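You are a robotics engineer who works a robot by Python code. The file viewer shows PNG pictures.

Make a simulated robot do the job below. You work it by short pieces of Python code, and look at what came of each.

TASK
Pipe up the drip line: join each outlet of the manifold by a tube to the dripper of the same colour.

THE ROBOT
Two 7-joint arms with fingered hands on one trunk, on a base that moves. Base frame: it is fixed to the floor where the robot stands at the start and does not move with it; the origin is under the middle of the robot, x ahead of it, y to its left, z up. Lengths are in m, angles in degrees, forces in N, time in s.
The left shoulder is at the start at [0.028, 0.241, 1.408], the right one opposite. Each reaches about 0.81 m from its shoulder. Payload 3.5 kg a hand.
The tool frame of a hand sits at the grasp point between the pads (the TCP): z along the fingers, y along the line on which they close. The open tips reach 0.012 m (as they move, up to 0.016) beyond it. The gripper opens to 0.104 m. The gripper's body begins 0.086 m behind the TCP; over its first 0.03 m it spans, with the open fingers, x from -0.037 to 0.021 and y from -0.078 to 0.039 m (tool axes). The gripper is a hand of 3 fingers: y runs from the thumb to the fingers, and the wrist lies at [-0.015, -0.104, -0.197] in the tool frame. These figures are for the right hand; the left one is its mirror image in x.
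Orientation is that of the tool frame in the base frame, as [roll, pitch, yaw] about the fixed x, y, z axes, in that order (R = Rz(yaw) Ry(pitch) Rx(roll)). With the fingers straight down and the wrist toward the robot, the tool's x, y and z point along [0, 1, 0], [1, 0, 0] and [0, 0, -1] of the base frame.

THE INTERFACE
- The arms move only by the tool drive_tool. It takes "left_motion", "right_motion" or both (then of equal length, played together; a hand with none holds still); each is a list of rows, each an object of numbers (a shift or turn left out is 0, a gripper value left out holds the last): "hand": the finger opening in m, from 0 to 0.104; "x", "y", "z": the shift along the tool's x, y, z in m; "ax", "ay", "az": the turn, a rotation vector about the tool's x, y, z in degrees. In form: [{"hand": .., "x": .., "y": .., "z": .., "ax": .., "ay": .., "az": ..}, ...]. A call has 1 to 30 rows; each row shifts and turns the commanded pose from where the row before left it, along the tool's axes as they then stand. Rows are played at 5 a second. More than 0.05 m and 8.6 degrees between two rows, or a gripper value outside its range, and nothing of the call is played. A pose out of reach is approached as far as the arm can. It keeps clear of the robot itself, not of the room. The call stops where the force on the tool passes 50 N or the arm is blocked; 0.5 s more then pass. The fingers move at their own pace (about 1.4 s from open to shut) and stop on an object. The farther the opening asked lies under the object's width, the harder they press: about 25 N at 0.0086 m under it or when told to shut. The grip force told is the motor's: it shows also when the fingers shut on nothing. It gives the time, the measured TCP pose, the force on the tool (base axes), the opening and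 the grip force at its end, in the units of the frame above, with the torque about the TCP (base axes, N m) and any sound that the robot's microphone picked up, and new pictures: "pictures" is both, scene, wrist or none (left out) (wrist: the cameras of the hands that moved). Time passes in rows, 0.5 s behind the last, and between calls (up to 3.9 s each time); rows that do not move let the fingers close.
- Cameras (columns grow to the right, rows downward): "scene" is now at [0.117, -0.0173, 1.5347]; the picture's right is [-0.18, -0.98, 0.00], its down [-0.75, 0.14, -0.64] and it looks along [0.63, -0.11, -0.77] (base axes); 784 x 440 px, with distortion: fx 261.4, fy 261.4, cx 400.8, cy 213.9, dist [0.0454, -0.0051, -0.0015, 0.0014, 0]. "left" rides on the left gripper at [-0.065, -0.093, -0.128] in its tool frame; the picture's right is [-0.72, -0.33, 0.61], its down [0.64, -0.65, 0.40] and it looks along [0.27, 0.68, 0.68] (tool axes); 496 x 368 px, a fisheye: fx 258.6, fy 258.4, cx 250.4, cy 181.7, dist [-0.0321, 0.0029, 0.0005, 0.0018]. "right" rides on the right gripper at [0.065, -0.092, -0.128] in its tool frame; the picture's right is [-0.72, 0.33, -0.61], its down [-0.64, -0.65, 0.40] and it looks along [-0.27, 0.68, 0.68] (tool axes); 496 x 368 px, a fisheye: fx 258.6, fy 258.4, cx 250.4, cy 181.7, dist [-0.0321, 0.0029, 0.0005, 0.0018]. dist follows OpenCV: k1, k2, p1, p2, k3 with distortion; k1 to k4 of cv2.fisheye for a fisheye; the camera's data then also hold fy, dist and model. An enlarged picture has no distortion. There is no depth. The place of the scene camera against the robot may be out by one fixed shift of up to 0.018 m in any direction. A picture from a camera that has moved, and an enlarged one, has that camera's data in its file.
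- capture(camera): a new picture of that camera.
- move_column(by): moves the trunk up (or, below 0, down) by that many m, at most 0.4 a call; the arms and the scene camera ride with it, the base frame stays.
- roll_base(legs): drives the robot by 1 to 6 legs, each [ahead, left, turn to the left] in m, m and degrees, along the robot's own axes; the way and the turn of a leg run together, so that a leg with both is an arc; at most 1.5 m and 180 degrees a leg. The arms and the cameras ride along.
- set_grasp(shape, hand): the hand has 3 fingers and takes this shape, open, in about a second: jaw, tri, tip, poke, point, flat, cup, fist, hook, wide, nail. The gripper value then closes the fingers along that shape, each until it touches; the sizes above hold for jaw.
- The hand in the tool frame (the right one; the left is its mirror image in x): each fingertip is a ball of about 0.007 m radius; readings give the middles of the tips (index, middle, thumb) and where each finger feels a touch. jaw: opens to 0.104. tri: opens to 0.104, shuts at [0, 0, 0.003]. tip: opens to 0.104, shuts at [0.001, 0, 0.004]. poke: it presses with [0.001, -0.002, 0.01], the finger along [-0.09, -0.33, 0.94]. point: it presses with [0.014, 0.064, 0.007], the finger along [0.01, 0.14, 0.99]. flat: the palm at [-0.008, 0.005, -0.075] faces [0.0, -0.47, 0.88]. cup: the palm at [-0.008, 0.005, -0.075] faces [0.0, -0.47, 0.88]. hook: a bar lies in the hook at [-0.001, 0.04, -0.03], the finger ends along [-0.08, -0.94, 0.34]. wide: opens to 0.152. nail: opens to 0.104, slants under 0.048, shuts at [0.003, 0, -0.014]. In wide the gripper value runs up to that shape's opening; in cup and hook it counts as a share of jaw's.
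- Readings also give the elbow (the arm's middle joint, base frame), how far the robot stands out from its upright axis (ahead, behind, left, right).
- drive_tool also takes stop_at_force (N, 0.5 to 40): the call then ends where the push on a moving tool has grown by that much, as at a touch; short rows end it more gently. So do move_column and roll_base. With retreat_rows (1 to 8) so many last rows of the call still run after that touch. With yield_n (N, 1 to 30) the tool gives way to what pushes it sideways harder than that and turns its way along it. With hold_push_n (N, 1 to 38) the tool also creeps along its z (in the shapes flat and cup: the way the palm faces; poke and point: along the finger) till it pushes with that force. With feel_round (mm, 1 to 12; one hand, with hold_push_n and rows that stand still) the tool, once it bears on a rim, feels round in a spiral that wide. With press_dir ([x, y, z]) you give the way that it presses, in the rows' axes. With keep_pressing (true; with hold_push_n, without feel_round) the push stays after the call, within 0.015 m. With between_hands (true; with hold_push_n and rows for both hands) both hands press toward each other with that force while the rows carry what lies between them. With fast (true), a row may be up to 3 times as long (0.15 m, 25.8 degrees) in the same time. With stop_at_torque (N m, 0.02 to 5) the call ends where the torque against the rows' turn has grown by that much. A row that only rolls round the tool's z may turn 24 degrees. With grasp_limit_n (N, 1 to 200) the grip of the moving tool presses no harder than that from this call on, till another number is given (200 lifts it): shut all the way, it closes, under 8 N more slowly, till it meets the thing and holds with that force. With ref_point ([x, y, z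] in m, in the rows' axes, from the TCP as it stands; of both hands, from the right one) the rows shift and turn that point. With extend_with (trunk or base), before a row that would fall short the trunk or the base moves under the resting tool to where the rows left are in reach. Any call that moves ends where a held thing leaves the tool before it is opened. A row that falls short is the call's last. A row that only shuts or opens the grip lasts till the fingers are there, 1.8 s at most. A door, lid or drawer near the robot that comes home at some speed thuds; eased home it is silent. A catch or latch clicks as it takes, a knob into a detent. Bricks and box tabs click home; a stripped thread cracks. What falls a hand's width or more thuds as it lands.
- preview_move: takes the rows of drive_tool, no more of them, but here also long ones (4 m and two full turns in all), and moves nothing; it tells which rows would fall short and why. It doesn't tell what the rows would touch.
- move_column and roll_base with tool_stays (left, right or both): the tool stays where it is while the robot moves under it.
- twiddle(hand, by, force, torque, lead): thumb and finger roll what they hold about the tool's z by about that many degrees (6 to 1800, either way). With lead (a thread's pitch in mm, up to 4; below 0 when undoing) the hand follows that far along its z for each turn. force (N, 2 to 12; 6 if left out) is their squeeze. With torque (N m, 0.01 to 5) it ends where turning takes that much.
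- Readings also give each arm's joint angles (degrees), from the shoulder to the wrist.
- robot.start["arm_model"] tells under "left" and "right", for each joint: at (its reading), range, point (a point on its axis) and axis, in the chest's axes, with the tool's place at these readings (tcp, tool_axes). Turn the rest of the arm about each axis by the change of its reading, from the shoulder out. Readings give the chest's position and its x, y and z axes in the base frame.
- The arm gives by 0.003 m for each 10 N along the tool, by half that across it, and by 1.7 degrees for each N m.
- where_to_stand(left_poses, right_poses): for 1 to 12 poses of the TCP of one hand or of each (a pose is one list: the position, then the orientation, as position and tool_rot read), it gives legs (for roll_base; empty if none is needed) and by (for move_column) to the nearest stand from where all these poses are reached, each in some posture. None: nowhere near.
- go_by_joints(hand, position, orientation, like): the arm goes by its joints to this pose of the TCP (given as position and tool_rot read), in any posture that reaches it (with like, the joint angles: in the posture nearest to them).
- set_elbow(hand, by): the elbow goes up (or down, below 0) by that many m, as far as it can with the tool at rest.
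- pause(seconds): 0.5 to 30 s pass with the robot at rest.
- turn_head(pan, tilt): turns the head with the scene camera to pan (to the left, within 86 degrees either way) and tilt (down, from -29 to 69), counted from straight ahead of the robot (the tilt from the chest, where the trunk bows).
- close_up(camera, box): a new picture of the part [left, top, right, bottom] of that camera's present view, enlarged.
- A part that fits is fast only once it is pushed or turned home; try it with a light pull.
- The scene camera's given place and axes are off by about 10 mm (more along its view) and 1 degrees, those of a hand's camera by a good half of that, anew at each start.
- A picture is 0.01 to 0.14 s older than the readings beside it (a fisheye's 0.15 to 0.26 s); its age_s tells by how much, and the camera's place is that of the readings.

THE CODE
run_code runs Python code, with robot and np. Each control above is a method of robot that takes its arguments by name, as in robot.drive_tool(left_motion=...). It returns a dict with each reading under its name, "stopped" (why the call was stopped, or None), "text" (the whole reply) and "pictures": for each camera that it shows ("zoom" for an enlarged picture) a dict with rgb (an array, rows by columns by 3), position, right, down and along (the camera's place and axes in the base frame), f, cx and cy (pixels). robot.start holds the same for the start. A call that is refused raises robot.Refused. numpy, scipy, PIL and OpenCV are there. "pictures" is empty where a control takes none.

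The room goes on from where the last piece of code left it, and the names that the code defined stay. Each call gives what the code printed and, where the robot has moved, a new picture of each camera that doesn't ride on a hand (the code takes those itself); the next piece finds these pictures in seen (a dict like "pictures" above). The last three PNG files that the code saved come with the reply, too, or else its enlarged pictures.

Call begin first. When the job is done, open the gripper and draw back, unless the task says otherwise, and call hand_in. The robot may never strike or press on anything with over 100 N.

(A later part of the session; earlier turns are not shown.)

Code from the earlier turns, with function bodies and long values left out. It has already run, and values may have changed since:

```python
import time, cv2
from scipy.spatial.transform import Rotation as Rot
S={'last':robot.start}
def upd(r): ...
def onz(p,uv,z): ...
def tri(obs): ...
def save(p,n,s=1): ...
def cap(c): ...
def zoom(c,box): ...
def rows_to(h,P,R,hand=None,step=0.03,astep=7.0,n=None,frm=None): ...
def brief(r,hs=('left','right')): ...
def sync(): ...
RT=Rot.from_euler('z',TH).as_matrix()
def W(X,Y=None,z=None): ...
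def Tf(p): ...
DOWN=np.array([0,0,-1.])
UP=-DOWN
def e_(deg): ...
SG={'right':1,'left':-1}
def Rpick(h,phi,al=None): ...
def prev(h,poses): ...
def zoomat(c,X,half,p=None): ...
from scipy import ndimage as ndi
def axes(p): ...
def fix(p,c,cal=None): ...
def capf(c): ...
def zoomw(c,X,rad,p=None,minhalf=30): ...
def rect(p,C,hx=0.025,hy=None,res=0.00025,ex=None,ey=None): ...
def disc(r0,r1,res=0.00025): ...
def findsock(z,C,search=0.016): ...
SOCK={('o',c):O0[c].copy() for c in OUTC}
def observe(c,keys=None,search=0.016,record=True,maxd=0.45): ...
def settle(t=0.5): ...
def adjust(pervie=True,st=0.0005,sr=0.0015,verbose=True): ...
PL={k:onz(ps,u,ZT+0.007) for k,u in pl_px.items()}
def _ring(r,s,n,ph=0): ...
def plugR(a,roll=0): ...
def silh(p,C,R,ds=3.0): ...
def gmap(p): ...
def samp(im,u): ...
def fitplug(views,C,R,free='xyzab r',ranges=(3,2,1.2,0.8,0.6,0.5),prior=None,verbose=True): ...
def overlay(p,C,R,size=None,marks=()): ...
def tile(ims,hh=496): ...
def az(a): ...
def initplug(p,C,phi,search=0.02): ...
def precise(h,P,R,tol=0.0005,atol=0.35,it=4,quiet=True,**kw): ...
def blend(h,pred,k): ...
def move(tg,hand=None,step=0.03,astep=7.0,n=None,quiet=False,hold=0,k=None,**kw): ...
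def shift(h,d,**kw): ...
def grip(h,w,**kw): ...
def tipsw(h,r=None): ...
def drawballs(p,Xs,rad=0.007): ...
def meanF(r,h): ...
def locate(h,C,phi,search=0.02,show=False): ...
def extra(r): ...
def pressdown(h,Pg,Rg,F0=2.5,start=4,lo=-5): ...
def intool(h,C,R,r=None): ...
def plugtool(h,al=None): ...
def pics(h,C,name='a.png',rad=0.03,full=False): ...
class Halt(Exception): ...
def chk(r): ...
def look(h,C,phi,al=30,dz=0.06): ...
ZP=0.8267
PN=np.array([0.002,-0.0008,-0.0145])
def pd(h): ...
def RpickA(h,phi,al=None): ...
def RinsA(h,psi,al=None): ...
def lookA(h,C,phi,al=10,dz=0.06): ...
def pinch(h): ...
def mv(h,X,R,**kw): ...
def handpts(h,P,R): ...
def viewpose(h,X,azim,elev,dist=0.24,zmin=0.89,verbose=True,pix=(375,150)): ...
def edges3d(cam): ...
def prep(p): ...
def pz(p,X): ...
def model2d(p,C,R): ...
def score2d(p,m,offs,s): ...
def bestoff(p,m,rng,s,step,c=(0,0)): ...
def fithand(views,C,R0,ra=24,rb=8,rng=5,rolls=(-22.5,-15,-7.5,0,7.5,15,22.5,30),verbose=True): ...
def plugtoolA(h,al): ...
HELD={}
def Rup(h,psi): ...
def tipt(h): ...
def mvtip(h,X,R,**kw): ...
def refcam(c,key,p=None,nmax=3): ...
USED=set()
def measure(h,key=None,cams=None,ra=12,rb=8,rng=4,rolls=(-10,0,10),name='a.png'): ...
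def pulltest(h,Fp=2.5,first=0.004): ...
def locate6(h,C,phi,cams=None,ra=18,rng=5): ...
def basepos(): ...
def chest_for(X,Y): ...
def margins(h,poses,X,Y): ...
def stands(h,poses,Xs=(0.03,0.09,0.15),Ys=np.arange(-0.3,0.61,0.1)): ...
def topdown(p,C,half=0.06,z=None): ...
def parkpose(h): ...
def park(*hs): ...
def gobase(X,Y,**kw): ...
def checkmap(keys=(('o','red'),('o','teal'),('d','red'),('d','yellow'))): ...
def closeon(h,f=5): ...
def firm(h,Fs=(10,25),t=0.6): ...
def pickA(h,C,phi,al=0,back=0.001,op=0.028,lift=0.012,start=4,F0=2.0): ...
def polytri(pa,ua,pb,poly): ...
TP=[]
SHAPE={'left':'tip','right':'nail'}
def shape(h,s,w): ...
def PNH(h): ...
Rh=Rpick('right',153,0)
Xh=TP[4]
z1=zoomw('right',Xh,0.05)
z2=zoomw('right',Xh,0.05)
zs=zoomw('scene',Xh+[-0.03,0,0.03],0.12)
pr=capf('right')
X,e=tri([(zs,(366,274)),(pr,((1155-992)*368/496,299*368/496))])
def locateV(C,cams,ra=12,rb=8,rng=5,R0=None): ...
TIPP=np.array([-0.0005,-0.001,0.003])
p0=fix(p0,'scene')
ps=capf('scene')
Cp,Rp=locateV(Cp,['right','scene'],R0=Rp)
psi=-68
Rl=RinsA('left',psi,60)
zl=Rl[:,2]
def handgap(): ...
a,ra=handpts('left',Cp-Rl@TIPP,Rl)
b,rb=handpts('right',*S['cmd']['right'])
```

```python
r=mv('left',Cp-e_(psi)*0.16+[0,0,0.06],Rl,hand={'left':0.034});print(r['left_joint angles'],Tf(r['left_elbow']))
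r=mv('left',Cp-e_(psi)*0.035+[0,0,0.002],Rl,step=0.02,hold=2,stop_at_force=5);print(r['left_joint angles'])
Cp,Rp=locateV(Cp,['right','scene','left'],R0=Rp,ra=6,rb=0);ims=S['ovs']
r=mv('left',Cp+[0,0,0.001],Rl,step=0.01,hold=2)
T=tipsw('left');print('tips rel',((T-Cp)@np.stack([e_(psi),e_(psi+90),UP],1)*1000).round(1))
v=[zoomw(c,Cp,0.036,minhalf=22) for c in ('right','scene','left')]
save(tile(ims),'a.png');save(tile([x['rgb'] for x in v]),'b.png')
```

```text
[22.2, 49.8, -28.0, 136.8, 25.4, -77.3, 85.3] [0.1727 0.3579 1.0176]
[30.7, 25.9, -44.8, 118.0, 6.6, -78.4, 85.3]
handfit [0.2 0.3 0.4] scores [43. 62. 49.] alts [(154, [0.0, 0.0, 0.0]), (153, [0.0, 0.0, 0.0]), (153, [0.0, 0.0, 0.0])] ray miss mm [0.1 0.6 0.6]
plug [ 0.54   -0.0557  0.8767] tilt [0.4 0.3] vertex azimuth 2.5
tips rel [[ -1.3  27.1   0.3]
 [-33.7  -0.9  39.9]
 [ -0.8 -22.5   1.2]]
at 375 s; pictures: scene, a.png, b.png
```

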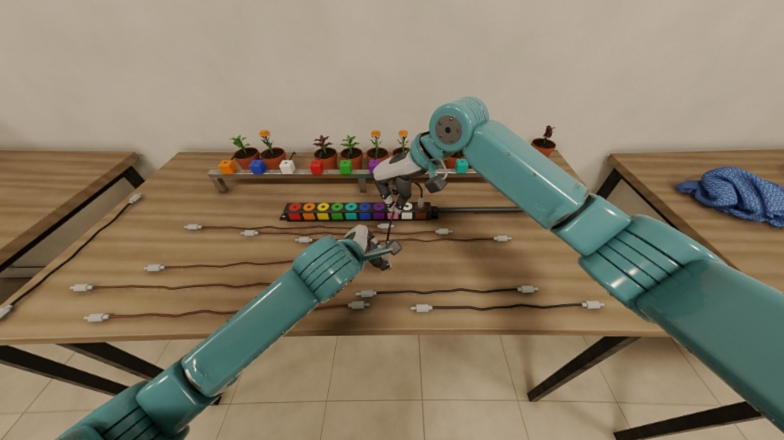

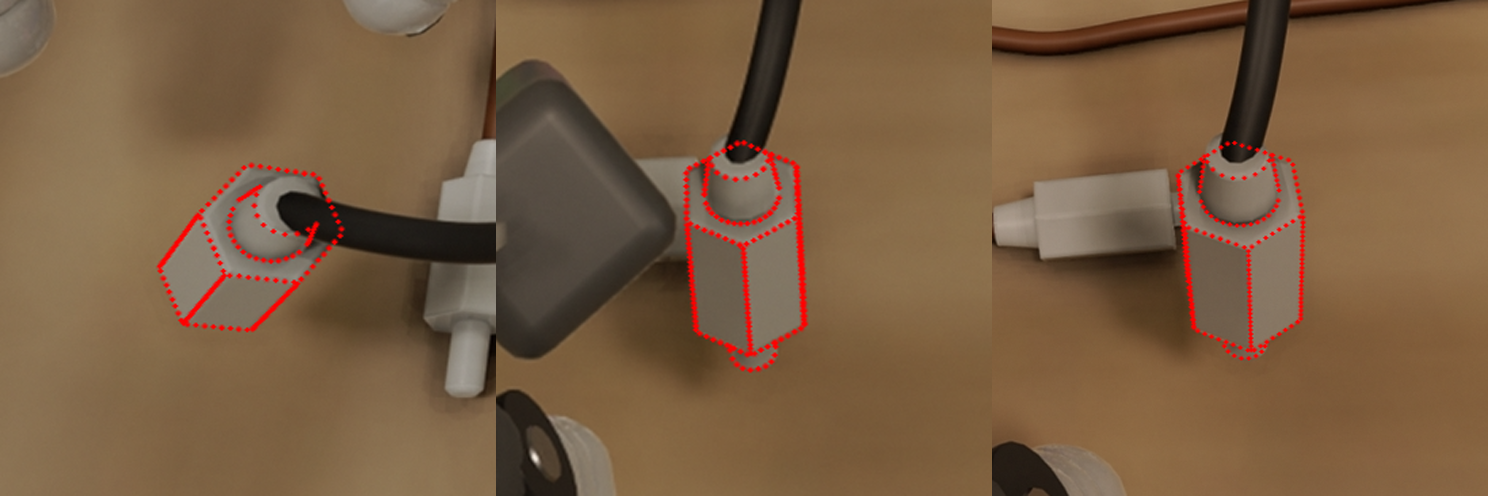

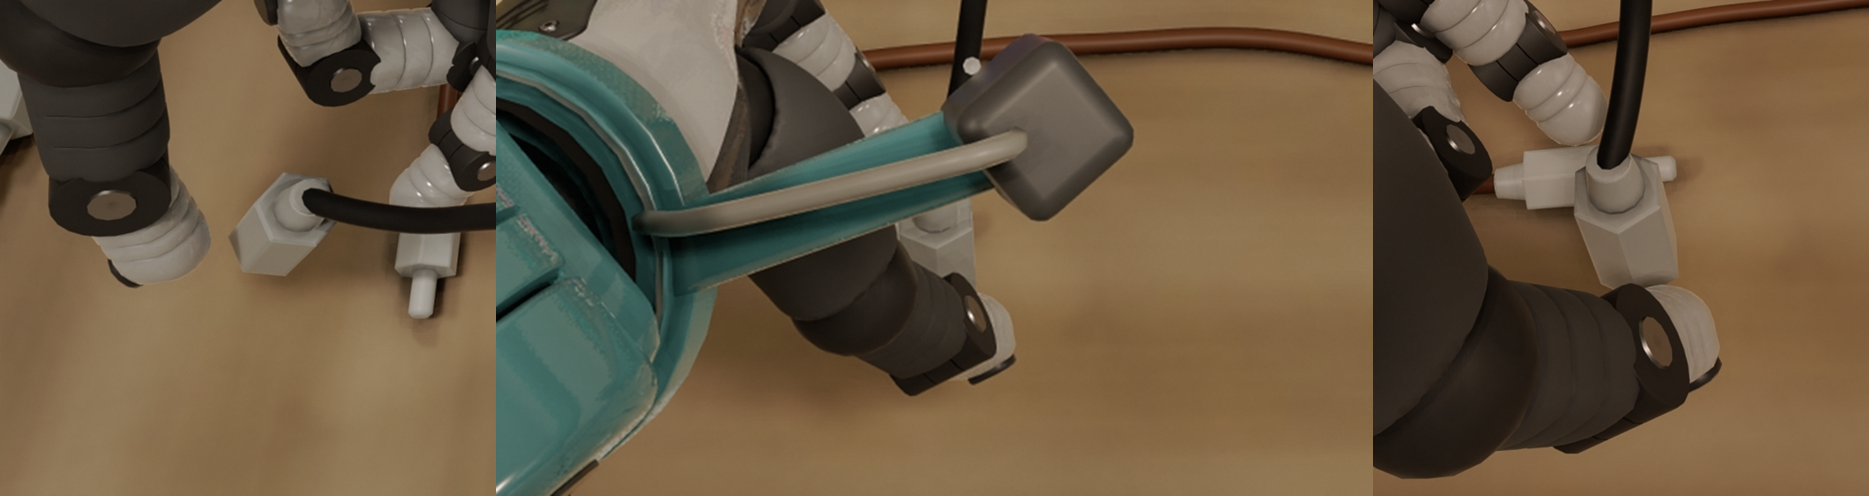

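```python
chk(shift('left',e_(psi)*0.0007,quiet=True,k=0))
closeon('left',6);r=firm('left',(12,25));print(r['left_fingertips'])
HELD['left']=intool('left',Cp,Rp)
HELD['left']=(HELD['left'][0],plugtoolA('left',60)@Rot.from_euler('x',30,degrees=True).as_matrix())
tip,ax=measure('left',None,cams=['left','right'],rolls=(-20,-10,0,10,20))
```

```text
closed 0.0087 6.1 [-0.06  0.07  0.15] [[0.0002, 0.0119, 0.0035], [0.0082, -0.0039, -0.0543], [0.0002, -0.0127, 0.003]] [[-0.0012, 0.0076, 0.0054], None, [-0.0005, -0.0058, 0.0027]]
  firm 12 0.0086 12.2 [[-0.0012, 0.0076, 0.0039], None, [0.0001, -0.006, 0.0032]]
  firm 25 0.008 25.9 [[-0.0012, 0.0077, 0.004], None, [-0.0001, -0.0057, 0.0019]]
[[-0.0007, 0.012, 0.0037], [0.0084, -0.0029, -0.0575], [0.0007, -0.0101, 0.0025]]
handfit [-11.4 -11.1  -7.5] scores [32. 23.] alts [(54, [-12.0, -12.0, -8.0]), (51, [-7.0, -7.0, 9.0]), (44, [-13.0, -11.0, -16.0])] ray miss mm [0.6 0.6]
  in tool [ 0.2 -1.3  5.1] alpha 60.3 tilt deg [-12.6  -9.4]
at 380 s; pictures: scene, a.png
```

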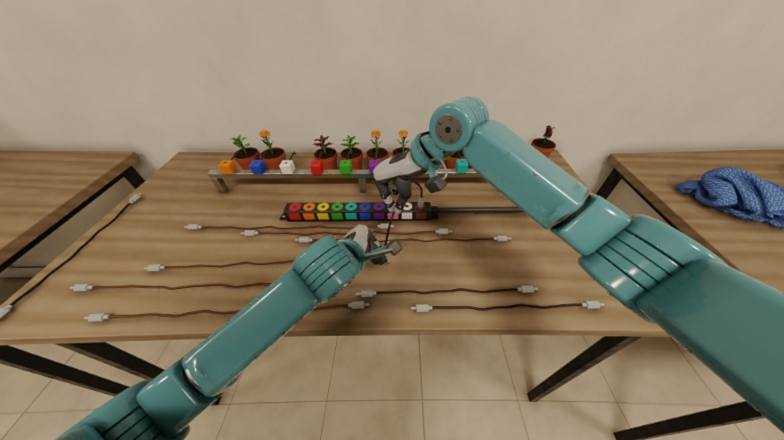

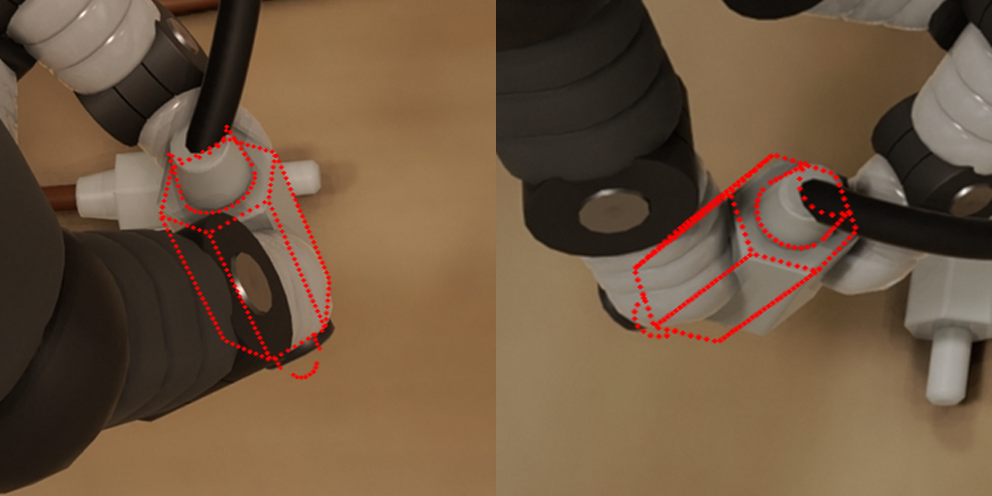

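```python
def nominal(h,al): HELD[h]=(PNH(h)+[0,0,0.001],plugtoolA(h,al)@Rot.from_euler('x',30,degrees=True).as_matrix())
nominal('left',60)
print('right table corner',tri([(p0,(619,139)),(ps,(609,154))]),Tf(tri([(p0,(619,139)),(ps,(609,154))])[0]))
r=grip('right',0.035);chk(shift('right',[0,0,0.06],step=0.015,quiet=True,stop_at_force=4))
park('right');print(S['last']['right_joint angles'])
Xp=pinch('left')
r=mv('left',W(0.60,-0.07,0.99),RinsA('left',-60,60),step=0.02,hold=1,quiet=False)
pr=capf('right');save(pr,'a.png',1.5);save(zoomw('scene',W(0.66,-0.1,0.95),0.14),'b.png')
```

```text
right table corner (array([ 0.9562, -1.1599,  0.8268]), [np.float64(0.0022131585649485365), np.float64(0.002213158564948759)]) [ 1.0127 -0.8361  0.8268]
t=381.0 stopped=None
 right p=[0.6163, -0.3638, 0.9743] rot=[179.7, 0.1, 147.2] F=[0.0, -0.6, 0.5] T=[0.0, -0.02, -0.02] w=0.0372 g=0.2 [[-0.0004, 0.0248, 0.0035], [-0.0096, -0.0026, -0.0473], [-0.0006, -0.026, 0.003]] ['left_touch: [[-0.0007, 0.0078, 0.0039], -, [-0.0002, -0.0061, 0.0028]]']
[6.0, 63.2, 27.1, 127.4, 68.6, -83.7, 52.8]
t=389.0 stopped=None
 left p=[0.621, -0.3551, 0.9939] rot=[-179.7, 30.3, 114.2] F=[0.6, -0.2, -0.3] T=[-0.01, -0.02, -0.01] w=0.0075 g=24.8 err [ 0.6 -0.1  1.6] ['left_touch: [[-0.0013, 0.0079, 0.0038], -, [0.0002, -0.0054, 0.003]]']
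at 389 s; pictures: scene, a.png, b.png
```

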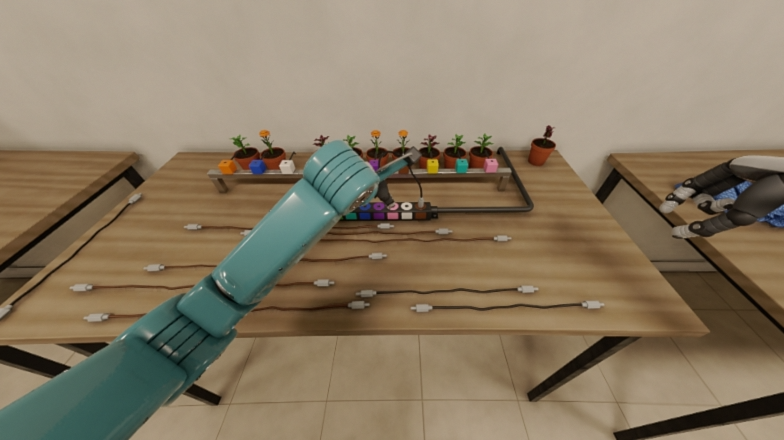

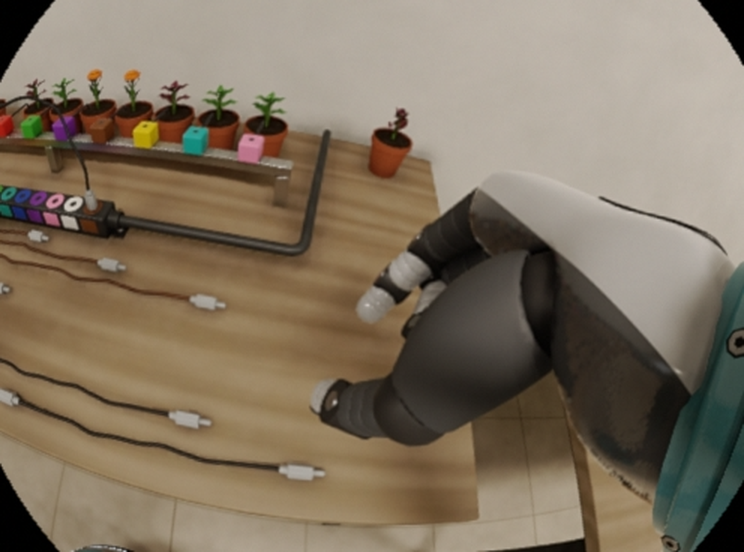

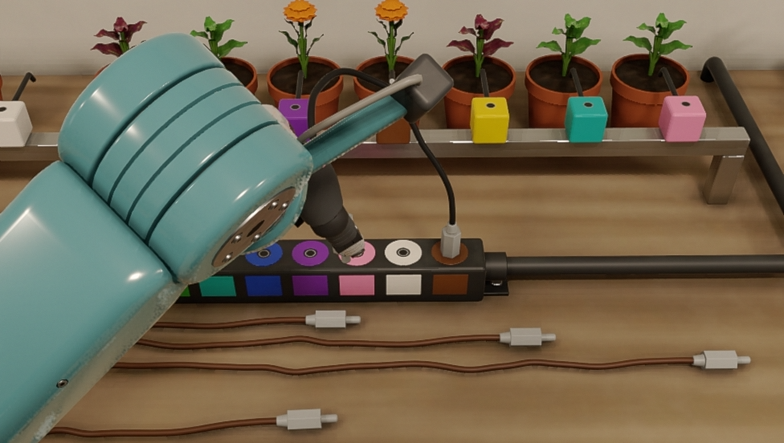

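```python
gobase(0.14,-0.33,tool_stays='left');print(S['last']['left_joint angles'],Tf(S['last']['left_elbow']),S['last']['left_grasp_force'])
key=('d','brown');psi=-55
R=Rup('left',psi)
r=mvtip('left',W(0.72,-0.07,1.01),R,step=0.02,stop_at_force=6)
r=mvtip('left',SOCK[key]+[0,0,0.04],R,step=0.02,stop_at_force=6,quiet=False);print(r['left_joint angles'])
P,Rv=viewpose('right',SOCK[key]+[0,0,0.02],-125,22,dist=0.30);print(prev('right',[(P,Rv)]))
pts,rad=handpts('right',P,Rv);print(Tf(pts))
```

```text
base (array([ 0.1333, -0.3391]), -0.3000000000000007) None ['left_touch: [[-0.0011, 0.0082, 0.0036], -, [-0.0003, -0.0057, 0.0024]]']
[20.3, 53.5, -10.7, 136.5, 36.6, -82.7, 82.7] [0.2674 0.1454 1.0356] 24.9
t=406.0 stopped=None
 left p=[0.8556, -0.4146, 0.992] rot=[179.8, 30.1, 119.2] F=[-0.3, 0.3, 0.6] T=[-0.03, 0.01, -0.01] w=0.0075 g=24.9 err [ 0.6 -1.7 -0.6] ['left_touch: [[-0.0005, 0.0082, 0.0035], -, [0.0003, -0.0059, 0.0025]]']
[60.7, 23.7, -31.0, 75.6, 24.3, -71.6, 67.3]
view [ 0.8192 -0.246   1.056 ] [143.  37. 144.] [ 82.  11. -77.  66.  61. -16. -27.] margin 34
every row is in reach
right fingertips at the last pose, as now bent (base frame): [[0.827, -0.531, 1.067], [0.79, -0.57, 1.092], [0.818, -0.575, 1.043]]
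[[ 0.8192 -0.246   1.056 ]
 [ 0.8073 -0.2253  1.083 ]
 [ 0.8023 -0.2778  1.0544]
 [ 0.7578 -0.273   1.1162]
 [ 0.7236 -0.3433  1.1254]
 [ 0.6789 -0.3976  1.1407]
 [ 0.6695 -0.3381  1.0585]]
at 406 s; pictures: scene
```

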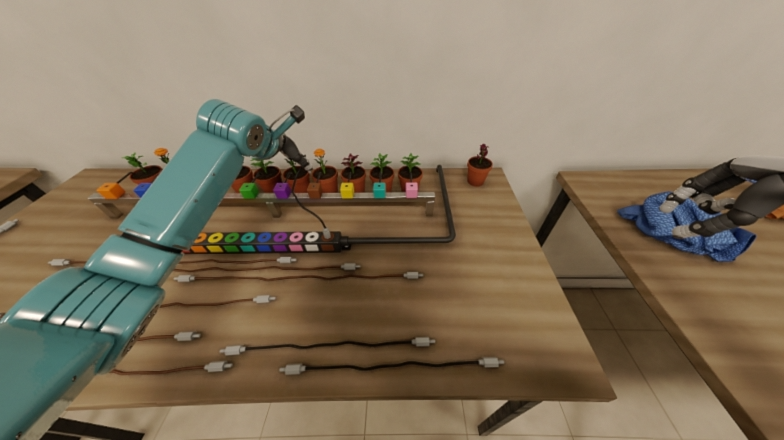

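```python
r=chk(move({'right':(P,Rv)},hand={'right':0.01},hold=3,quiet=True));print(r['right_joint angles'])
tip,ax=measure('left',key,cams=['right','left','scene'],ra=18,rolls=(-15,0,15))
save(zoomw('right',SOCK[key]+RT@np.array([-0.04,0,0.04]),0.14),'b.png',1.5)
```

```text
[79.1, 10.3, -71.5, 66.9, 61.0, -19.1, -31.6]
  right ref ('d', 'brown') [ 0.5 -0.7 -0.5]
  left ref ('d', 'brown') [ 0.6 -0.6  0.1]
  scene ref ('d', 'brown') [0.1 0.2 0.2]
handfit [-3.   0.2  2. ] scores [65. 24. 38.] alts [(125, [-3.0, 0.0, 11.0]), (110, [-9.0, -5.0, 11.0]), (109, [-9.0, -5.0, 11.0])] ray miss mm [0.2 0.2 0.1]
  referenced views 3 miss [0.23 0.29 0.36] shift [ 1.1  0.  -0.6]
  in tool [0.2 0.3 3.3] alpha 62.7 tilt deg [ 0.4 -3.2] tip-socket mm [ 2.7 -1.3 38.8]
at 410 s; pictures: scene, a.png, b.png
```

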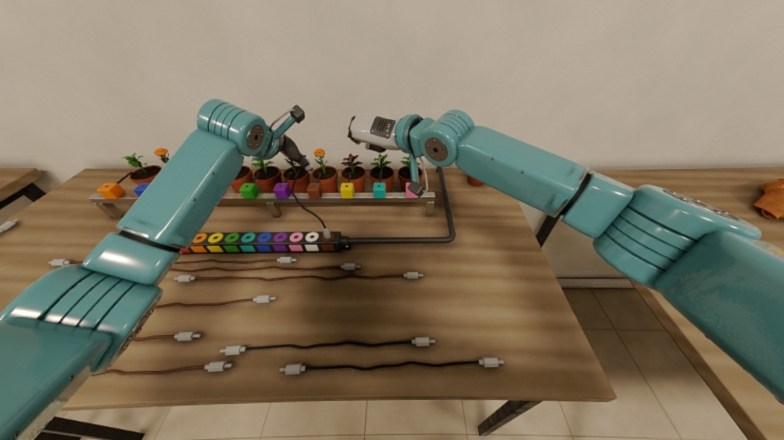

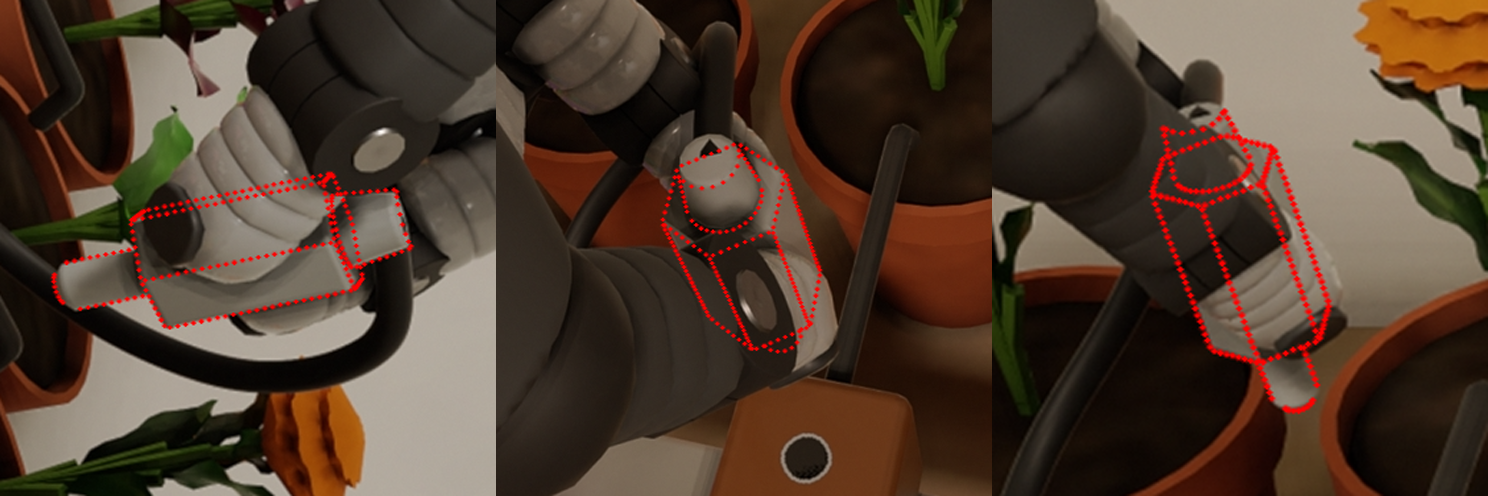

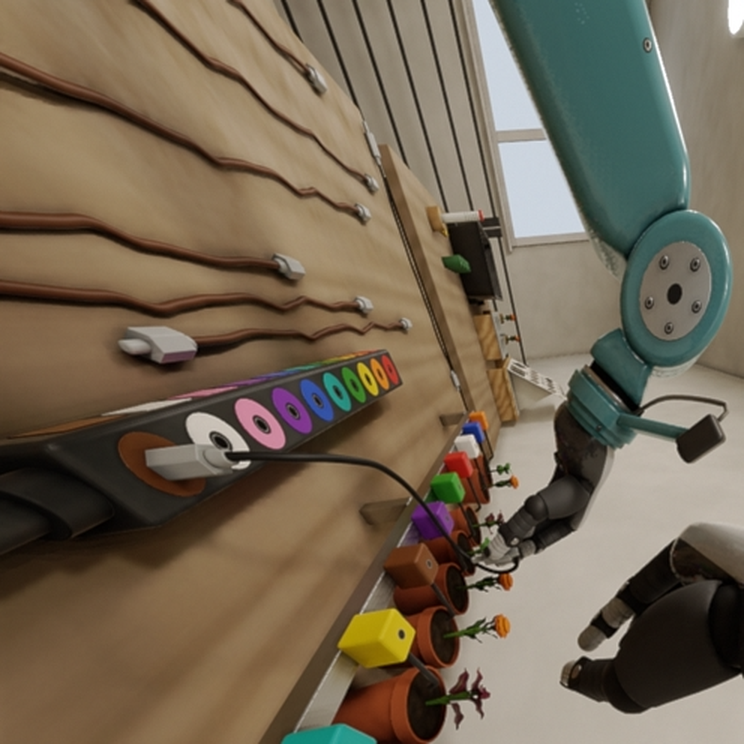

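```python
def align(h,key,psi,cams=None,heights=(0.012,0.003)):
    R=Rup(h,psi);mvtip(h,SOCK[key]+[0,0,heights[0]],R,step=0.012,astep=3,hold=2,stop_at_force=5)
    tip,ax=measure(h,key,cams,ra=6,rb=0,rng=3,rolls=(-8,8),name='c.png')
    P,Rc=S['cmd'][h];tw=P+Rc@tipt(h)
    tilt=np.degrees(np.arccos(-ax[2]));Rn=Rot.align_vectors([DOWN],[ax])[0].as_matrix()@Rc if tilt>1.5 else Rc
    mvtip(h,tw+(SOCK[key]+[0,0,heights[1]]-tip),Rn,step=0.005,astep=3,hold=2,k=0)
    return measure(h,key,cams,ra=0,rb=0,rng=3,rolls=(0,))
tip,ax=align('left',key,psi,['right','left','scene'])
save(zoomw('right',SOCK[key]+[0,0,0.02],0.06),'b.png',1.5)
```

```text
right ref ('d', 'brown') [ 0.1 -0.5 -0.7]
  left ref ('d', 'yellow') [1.9 0.6 0.7]
  scene ref ('d', 'brown') [-0.   0.5  0.2]
handfit [-0.2 -0.2  7.3] scores [77. 19. 34.] alts [(128, [1.0, 0.0, 0.0]), (119, [-1.0, -1.0, -1.0]), (114, [4.0, 3.0, 7.0])] ray miss mm [0.8 0.7 0.6]
  referenced views 3 miss [0.18 0.37 0.43] shift [ 2.5  1.4 -1.5]
  in tool [-0.7 -1.2  1.4] alpha 62.7 tilt deg [-0.3 -0.6] tip-socket mm [ 1.1  0.6 12. ]
  right ref ('d', 'yellow') [-0.2 -0.4 -0.6]
  left ref ('d', 'yellow') [ 0.2  0.5 -0. ]
  scene ref ('d', 'yellow') [0.1 0.6 0.2]
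handfit [1.1 0.7 0.2] scores [77. 19. 37.] alts [] ray miss mm [0.4 0.6 0.9]
  referenced views 3 miss [0.24 0.49 0.61] shift [ 0.9  0.8 -0.9]
  in tool [1.2 3.  3. ] alpha 62.4 tilt deg [0.5 0.4] tip-socket mm [1.4 1.3 1.6]
at 413 s; pictures: scene, c.png, a.png, b.png
```

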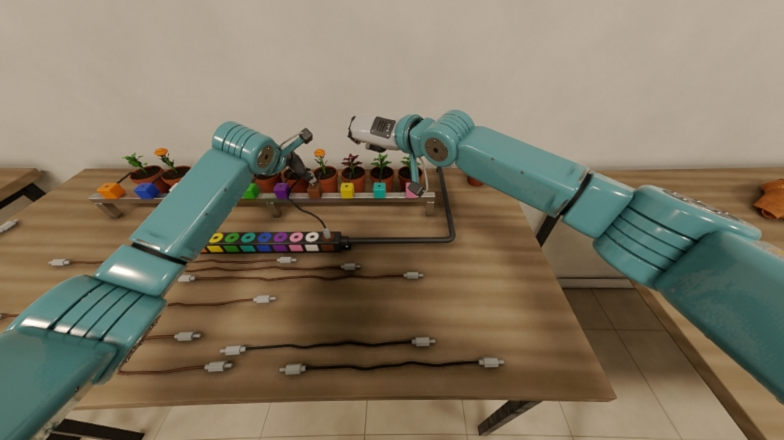

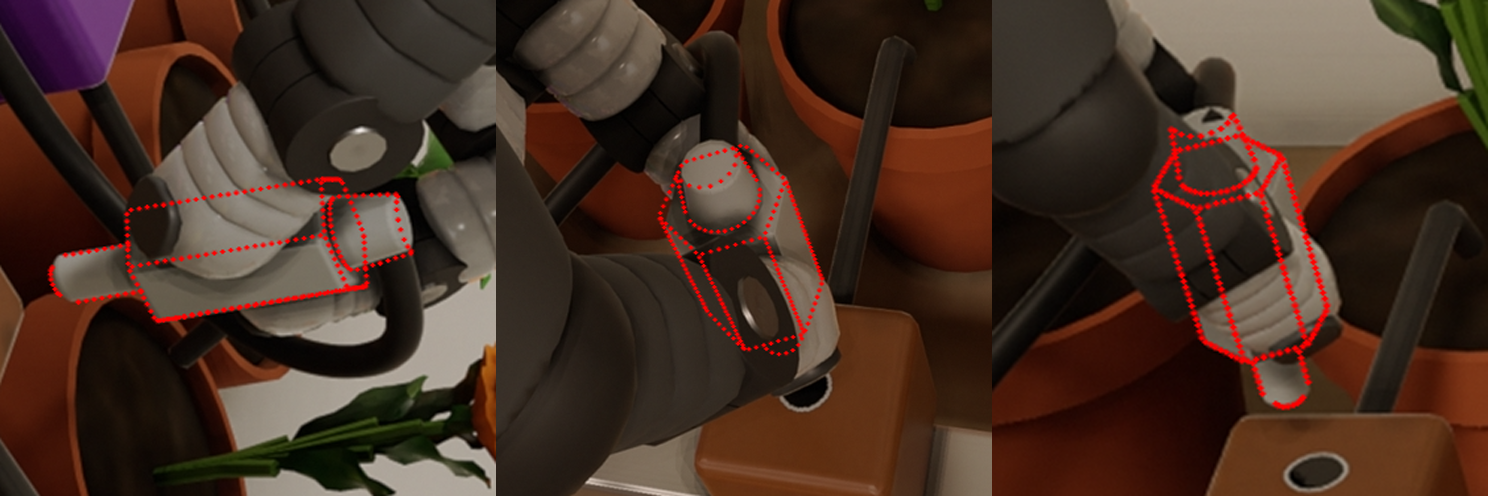

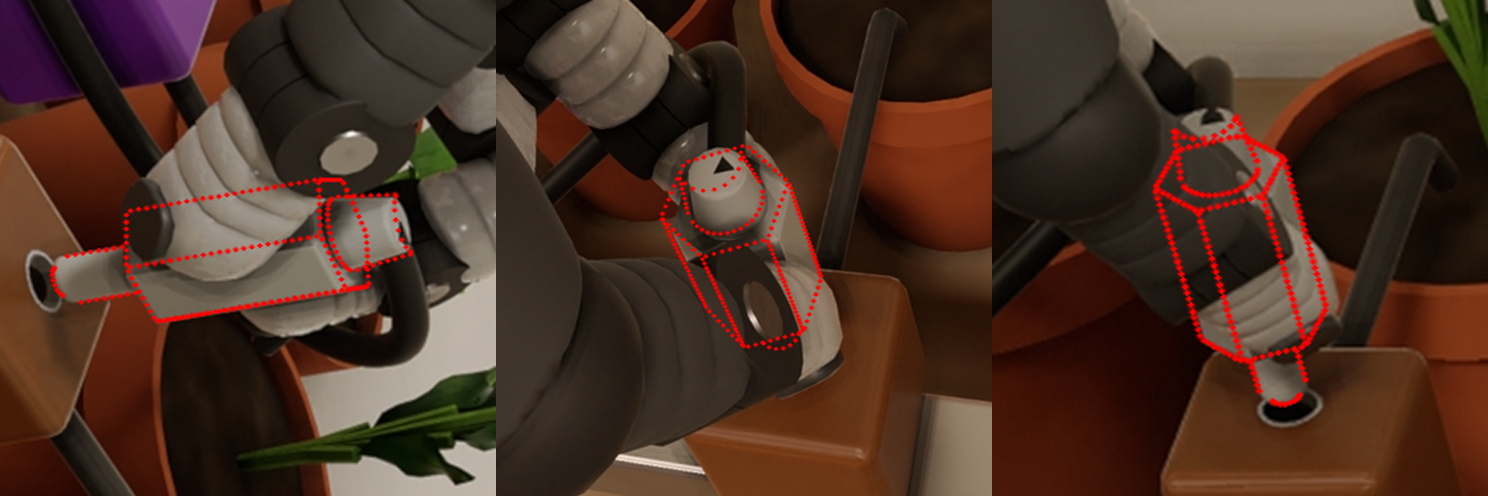

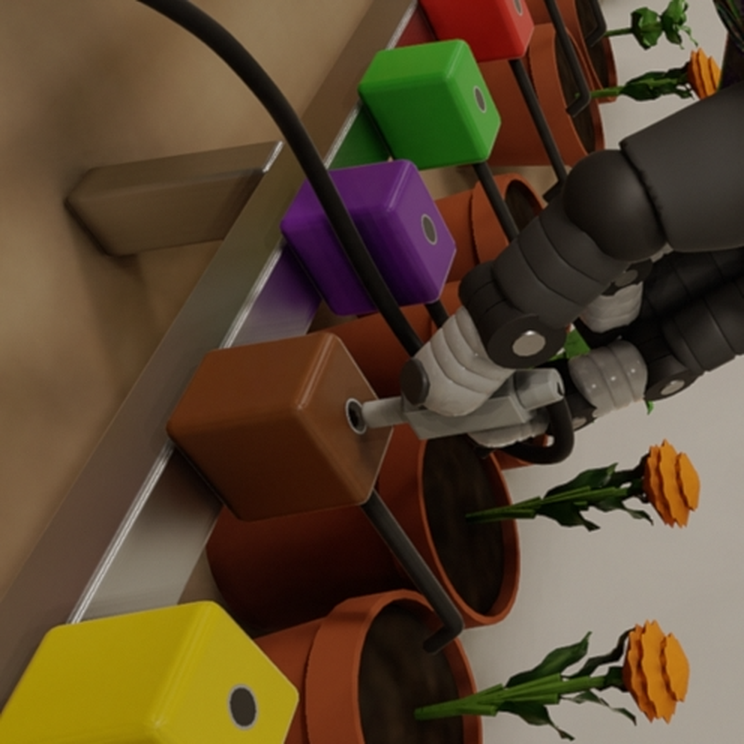

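```python
def push(h,key,tip,Fmax=19):
    d=SOCK[key]-tip;chk(shift(h,[d[0],d[1],0],hold=1,quiet=True,k=0));dep=-(tip-SOCK[key])[2]*1000;log=[];snap=False
    while dep<30:
        st=2.0 if dep<10 else 1.5
        P,R=S['cmd'][h];r=upd(robot.drive_tool(**{h+'_motion':rows_to(h,P+[0,0,-st/1000],R,n=1)+[{'x':0.0}]*2}));S['cmd'][h]=(P+[0,0,-st/1000],R)
        dep+=st;F=meanF(r,h)@RT;log.append('%.0f:%.1f(%.1f,%.1f)'%(dep,F[2],F[0],F[1]))
        if r['stopped']: sync();print(log);raise Halt(r['stopped'])
        if 'snap' in r['text']: snap=True;log.append('SNAP');break
        if 'heard' in r['text']: print(extra(r))
        if F[2]>Fmax or (dep<6 and F[2]>6.5): break
    print(' '.join(log),'grip',r[h+'_grasp_force'])
    if snap:
        r=shift(h,[0,0,-0.002],hold=2,quiet=True,k=0);print('after',meanF(r,h))
    return snap
tip,ax=measure('left',key,['right','scene'],ra=0,rb=0,rng=3,rolls=(0,))
print(push('left',key,tip))
tip,ax=measure('left',key,['right','scene'],ra=0,rb=0,rng=4,rolls=(0,),name='b.png')
```

```text
right ref ('d', 'yellow') [-0.2 -0.4 -0.6]
  scene ref ('d', 'yellow') [0.1 0.6 0.2]
handfit [-1.  -0.6 -0.3] scores [74. 37.] alts [] ray miss mm [0.4 0.4]
  referenced views 2 miss [0.03 0.03] shift [ 1.3  1.  -1.1]
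  in tool [0.7 1.6 2.7] alpha 62.8 tilt deg [-0.2 -0.5] tip-socket mm [0.4 0.2 1.9]
0:0.5(0.2,-0.1) 2:0.2(-0.7,-0.9) 4:2.1(-1.2,-0.8) 6:3.9(-2.0,-0.4) 8:2.9(-1.2,-0.4) 10:5.5(-0.9,-0.4) 12:6.8(-1.2,-0.5) 13:7.7(-1.3,-0.4) 15:9.7(-1.1,-0.8) 16:10.4(-1.2,-0.7) 18:8.5(-3.0,-0.6) SNAP grip 25.1
t=421.9 stopped=None
 left p=[0.8531, -0.415, 0.9393] rot=[178.7, 27.7, 116.5] F=[-2.4, -0.6, 9.1] T=[-0.01, 0.05, -0.02] w=0.0076 g=25.1 err [0.1 0.2 5.6] ['left_touch: [[-0.0013, 0.0081, 0.0033], -, [-0.0002, -0.0062, 0.0029]]']
after [-2.99  0.02  8.99]
True
  right ref ('d', 'yellow') [-0.3  0.4 -0. ]
  scene ref ('d', 'yellow') [0.  0.6 0.1]
handfit [-2.7 -3.   0.3] scores [48. 25.] alts [] ray miss mm [0.1 0.1]
  referenced views 2 miss [0.27 0.27] shift [-0.1  0.5  0. ]
  in tool [-1.5  1.9  2.8] alpha 62.5 tilt deg [-3.2 -3. ] tip-socket mm [ -0.8  -1.6 -11.7]
at 422 s; pictures: scene, a.png, b.png
```

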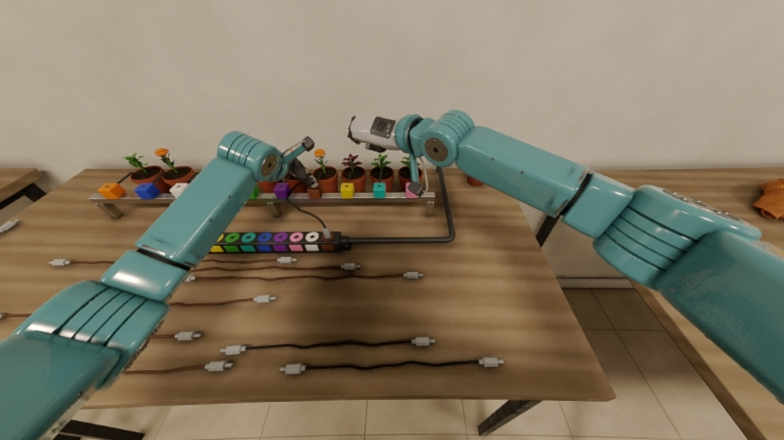

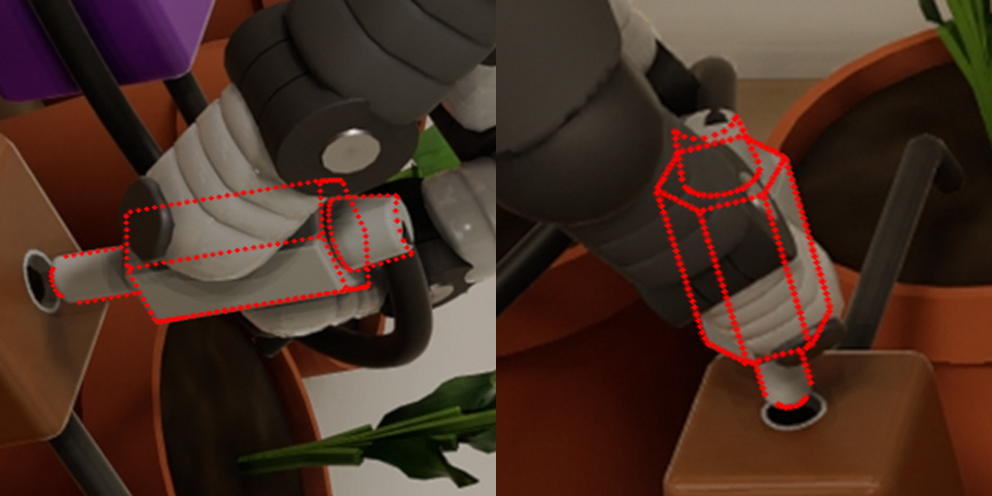

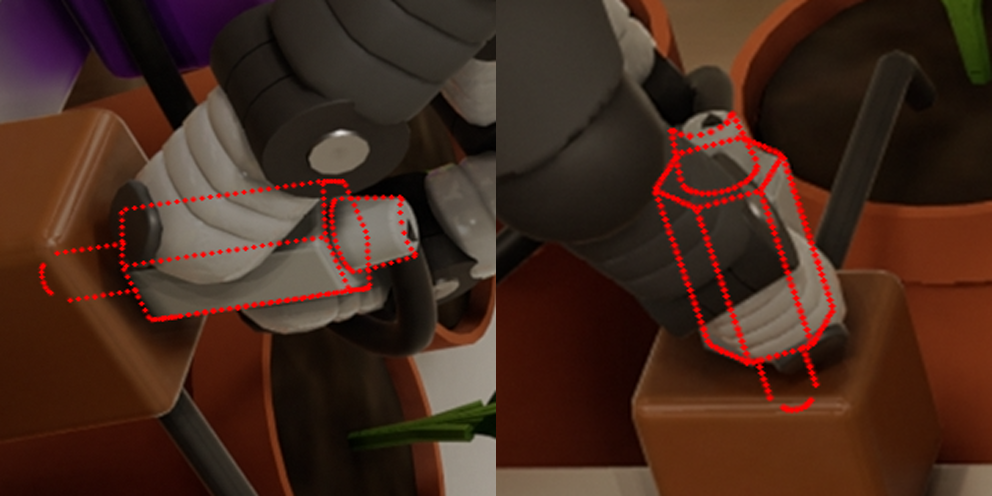

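```python
def pulltest(h,Fp=2.0,first=0.005):
    out=[];d=first
    for i in range(12):
        P,R=S['cmd'][h];r=upd(robot.drive_tool(**{h+'_motion':rows_to(h,P+[0,0,d],R,n=2)+[{'x':0.0}]*2}));S['cmd'][h]=(P+[0,0,d],R)
        F=meanF(r,h);out.append(float(round(F[2],1)))
        if r['stopped']: sync();raise Halt(r['stopped'])
        if F[2]<-Fp: break
        d=0.002 if F[2]>0 else 0.0012
    ok=F[2]<-Fp;print('pull',out,ok)
    if ok: shift(h,[0,0,-0.002],quiet=True,k=0)
    return ok
print(pulltest('left'))
USED.add(key)
r=grip('left',0.024)
zt=S['cmd']['left'][1][:,2]
chk(shift('left',-zt*0.03,step=0.006,quiet=True,stop_at_force=3))
z1=zoomw('right',SOCK[key]+[0,0,0.02],0.07)
chk(shift('left',-zt*0.08,step=0.015,quiet=True,stop_at_force=3,hold=2))
z2=zoomw('right',SOCK[key]+[0,0,0.02],0.07)
save(tile([z1['rgb'],z2['rgb']]),'a.png');save(zoomw('scene',W(0.79,-0.09,0.92),0.12),'b.png')
```

```text
pull [4.3, 0.8, -2.4] True
t=425.2 stopped=None
 left p=[0.8532, -0.4161, 0.9404] rot=[179.0, 27.4, 116.6] F=[-3.9, -0.7, 0.7] T=[-0.03, 0.06, -0.01] w=0.0077 g=25.3 err [ 0.1 -1.1 -5.9] ['left_touch: [[-0.0012, 0.0079, 0.0036], -, [0.0006, -0.0057, 0.0035]]']
True
t=426.7 stopped=None
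 left p=[0.8543, -0.4155, 0.9413] rot=[178.9, 27.4, 116.5] F=[-1.3, -0.4, 0.6] T=[0.02, -0.02, 0.04] w=0.0259 g=0.1 [[0.0003, 0.0214, 0.0038], [0.0083, -0.0044, -0.0481], [-0.0002, -0.0202, 0.0033]] []
at 432 s; pictures: scene, a.png, b.png
```

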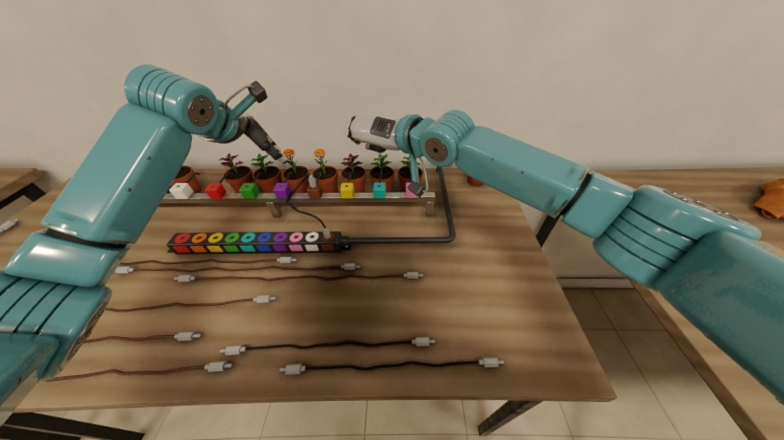

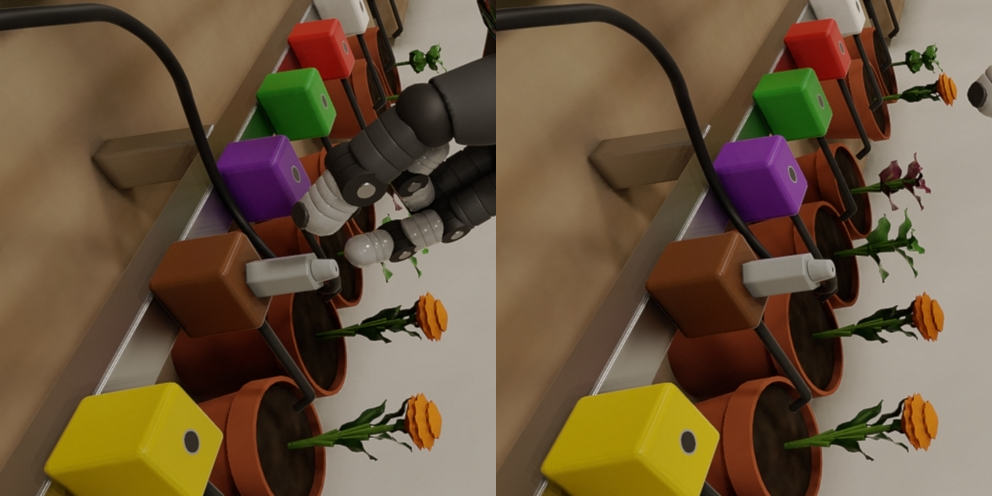

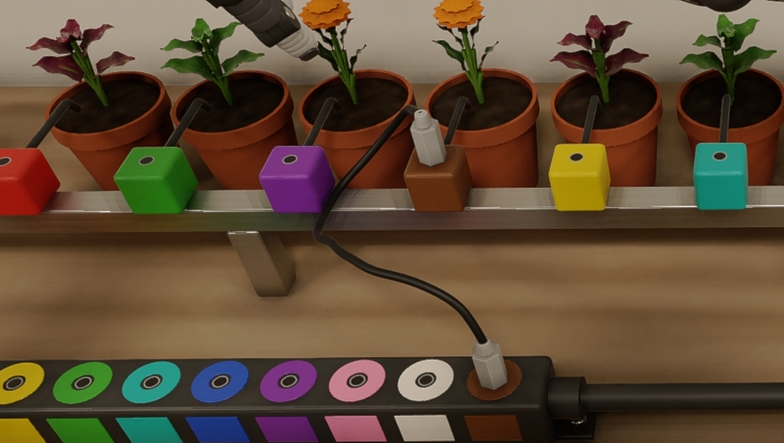

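```python
park('left','right');print(S['last']['left_joint angles'],S['last']['right_joint angles'])
gobase(0.10,0.10)
def survey(name='s.png',X0=0.38,X1=0.92,Y0=-0.70,Y1=0.75,res=0.001,z=None):
    p=capf('scene');b,_=basepos();C=W((X0+X1)/2,(Y0+Y1)/2,ZP if z is None else z)
    out=np.zeros((2*round((X1-X0)/2/res)+1,2*round((Y1-Y0)/2/res)+1,3),np.uint8)
    for box in ([0,130,300,440],[484,130,784,440],[242,130,542,440]):
        zz=fix(zoom('scene',box),'scene');im,G=rect(zz,C,(Y1-Y0)/2,(X1-X0)/2,res);m=im.sum(2)>0;m=ndi.binary_erosion(m,iterations=2);out[m]=im[m]
    for Y in np.arange(-0.6,0.71,0.1):
        u=int(round((Y1-Y)/res));cv2.line(out,(u,out.shape[0]-12),(u,out.shape[0]),(255,255,0),1);cv2.putText(out,'%.1f'%Y,(u-14,out.shape[0]-15),0,0.4,(255,255,0))
    for X in np.arange(0.4,0.91,0.1):
        v=int(round((X1-X)/res));cv2.line(out,(0,v),(12,v),(255,255,0),1);cv2.putText(out,'%.1f'%X,(14,v+4),0,0.4,(255,255,0))
    save(out,name)
survey()
r=shape('left','nail',0.028);print(r['left_fingertips'])
C,phi=lookA('left',PL['b1L'],90,dz=0.07);print(S['last']['left_joint angles'])
```

```text
[5.9, 62.1, 28.3, 128.5, 68.5, -85.2, 52.7] [0.9, 65.7, 30.9, 127.4, 71.0, -80.9, 52.9]
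base (array([0.1027, 0.1022]), 0.2999999999999998) None []
[[-0.0025, 0.0202, -0.0137], [0.0091, -0.0033, -0.0478], [-0.0024, -0.0218, -0.0145]]
plug [0.6899 0.4554 0.8267] 85.9 [(np.float64(0.38), 83)] init ok
[50.2, 42.8, -34.8, 82.4, 33.8, -69.6, 17.5]
at 444 s; pictures: scene, s.png
```

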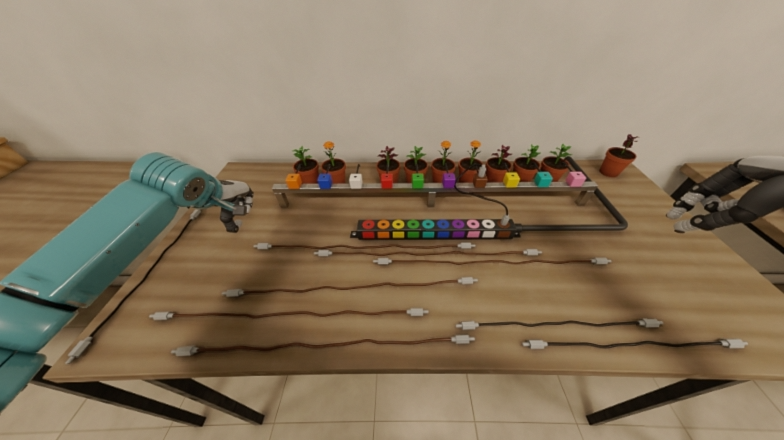

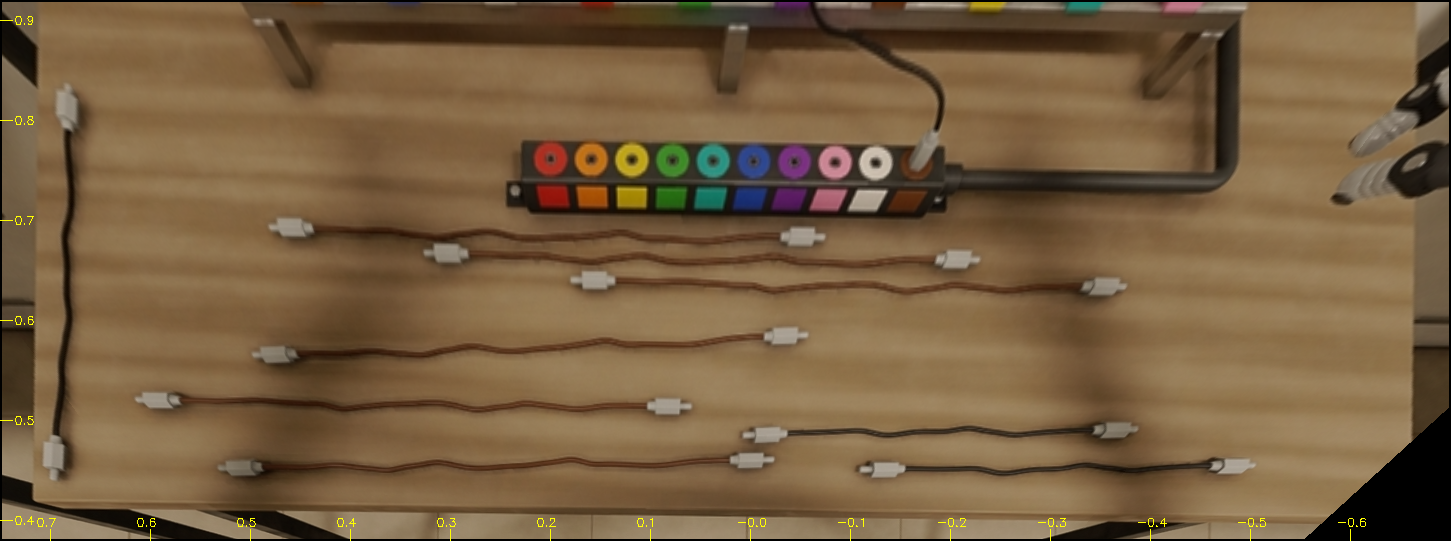

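```python
def locate(h,C,phi,rng=9,ry=15):
    C=np.r_[C[:2],ZP];z=prep(zoomw(h,C,0.042,minhalf=22));best=None
    for sg,rn,st,dy in ((2.0,rng,0.6,np.arange(-ry,ry+1,3)),(2.0,1.5,0.25,np.arange(-3,3.1,1)),(0.9,0.6,0.1,np.arange(-1,1.1,0.33))):
        o=[(*bestoff(z,model2d(z,C,plugR(e_(phi+d))),rn,sg,st),d) for d in dy];s,off,d=max(o,key=lambda v:v[0]);phi+=d;C=onz(z,pz(z,C)+off,ZP)
    m=model2d(z,C,plugR(e_(phi)));im=z['rgb'].copy()
    for u in m[0]: cv2.circle(im,(int(round(u[0]*4)),int(round(u[1]*4))),4,(255,0,0),-1,cv2.LINE_AA,2)
    S['ov']=im;S['q']=s/m[2].sum();print('plug',Tf(C)[:2],'az %.1f quality %.2f'%(phi,S['q']));return C,phi
C,phi=locate('left',C,phi);ov=S['ov']
r=pickA('left',C,phi,0)
z1=zoomw('left',pinch('left'),0.03)
firm('left',(10,16,25))
z2=zoomw('left',pinch('left'),0.03)
save(tile([ov,z1['rgb'],z2['rgb']],400),'a.png')
```

```text
plug [0.6909 0.4554] az 88.9 quality 0.52
pressed at -1.3 [0.73 0.53 3.64] [[-0.006, 0.017, -0.0073], None, [-0.0019, -0.0218, -0.0072]] [-0.2  0.5]
closed 0.0121 4.6 [ 0.67 -0.01  3.75] [[-0.0032, 0.0122, -0.0145], [0.0085, -0.0045, -0.0465], [-0.002, -0.016, -0.0151]] [[-0.0047, 0.008, -0.0103], None, [-0.0013, -0.011, -0.0126]]
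  firm 10 0.01 10.0 [[-0.0031, 0.0063, -0.0156], None, [-0.0026, -0.0088, -0.0132]]
  firm 16 0.0091 16.1 [[-0.0031, 0.0061, -0.0132], None, [-0.0016, -0.0092, -0.0136]]
  firm 25 0.0081 25.4 [[-0.001, 0.0063, -0.0144], None, [-0.002, -0.0089, -0.0132]]
at 457 s; pictures: scene, a.png
```

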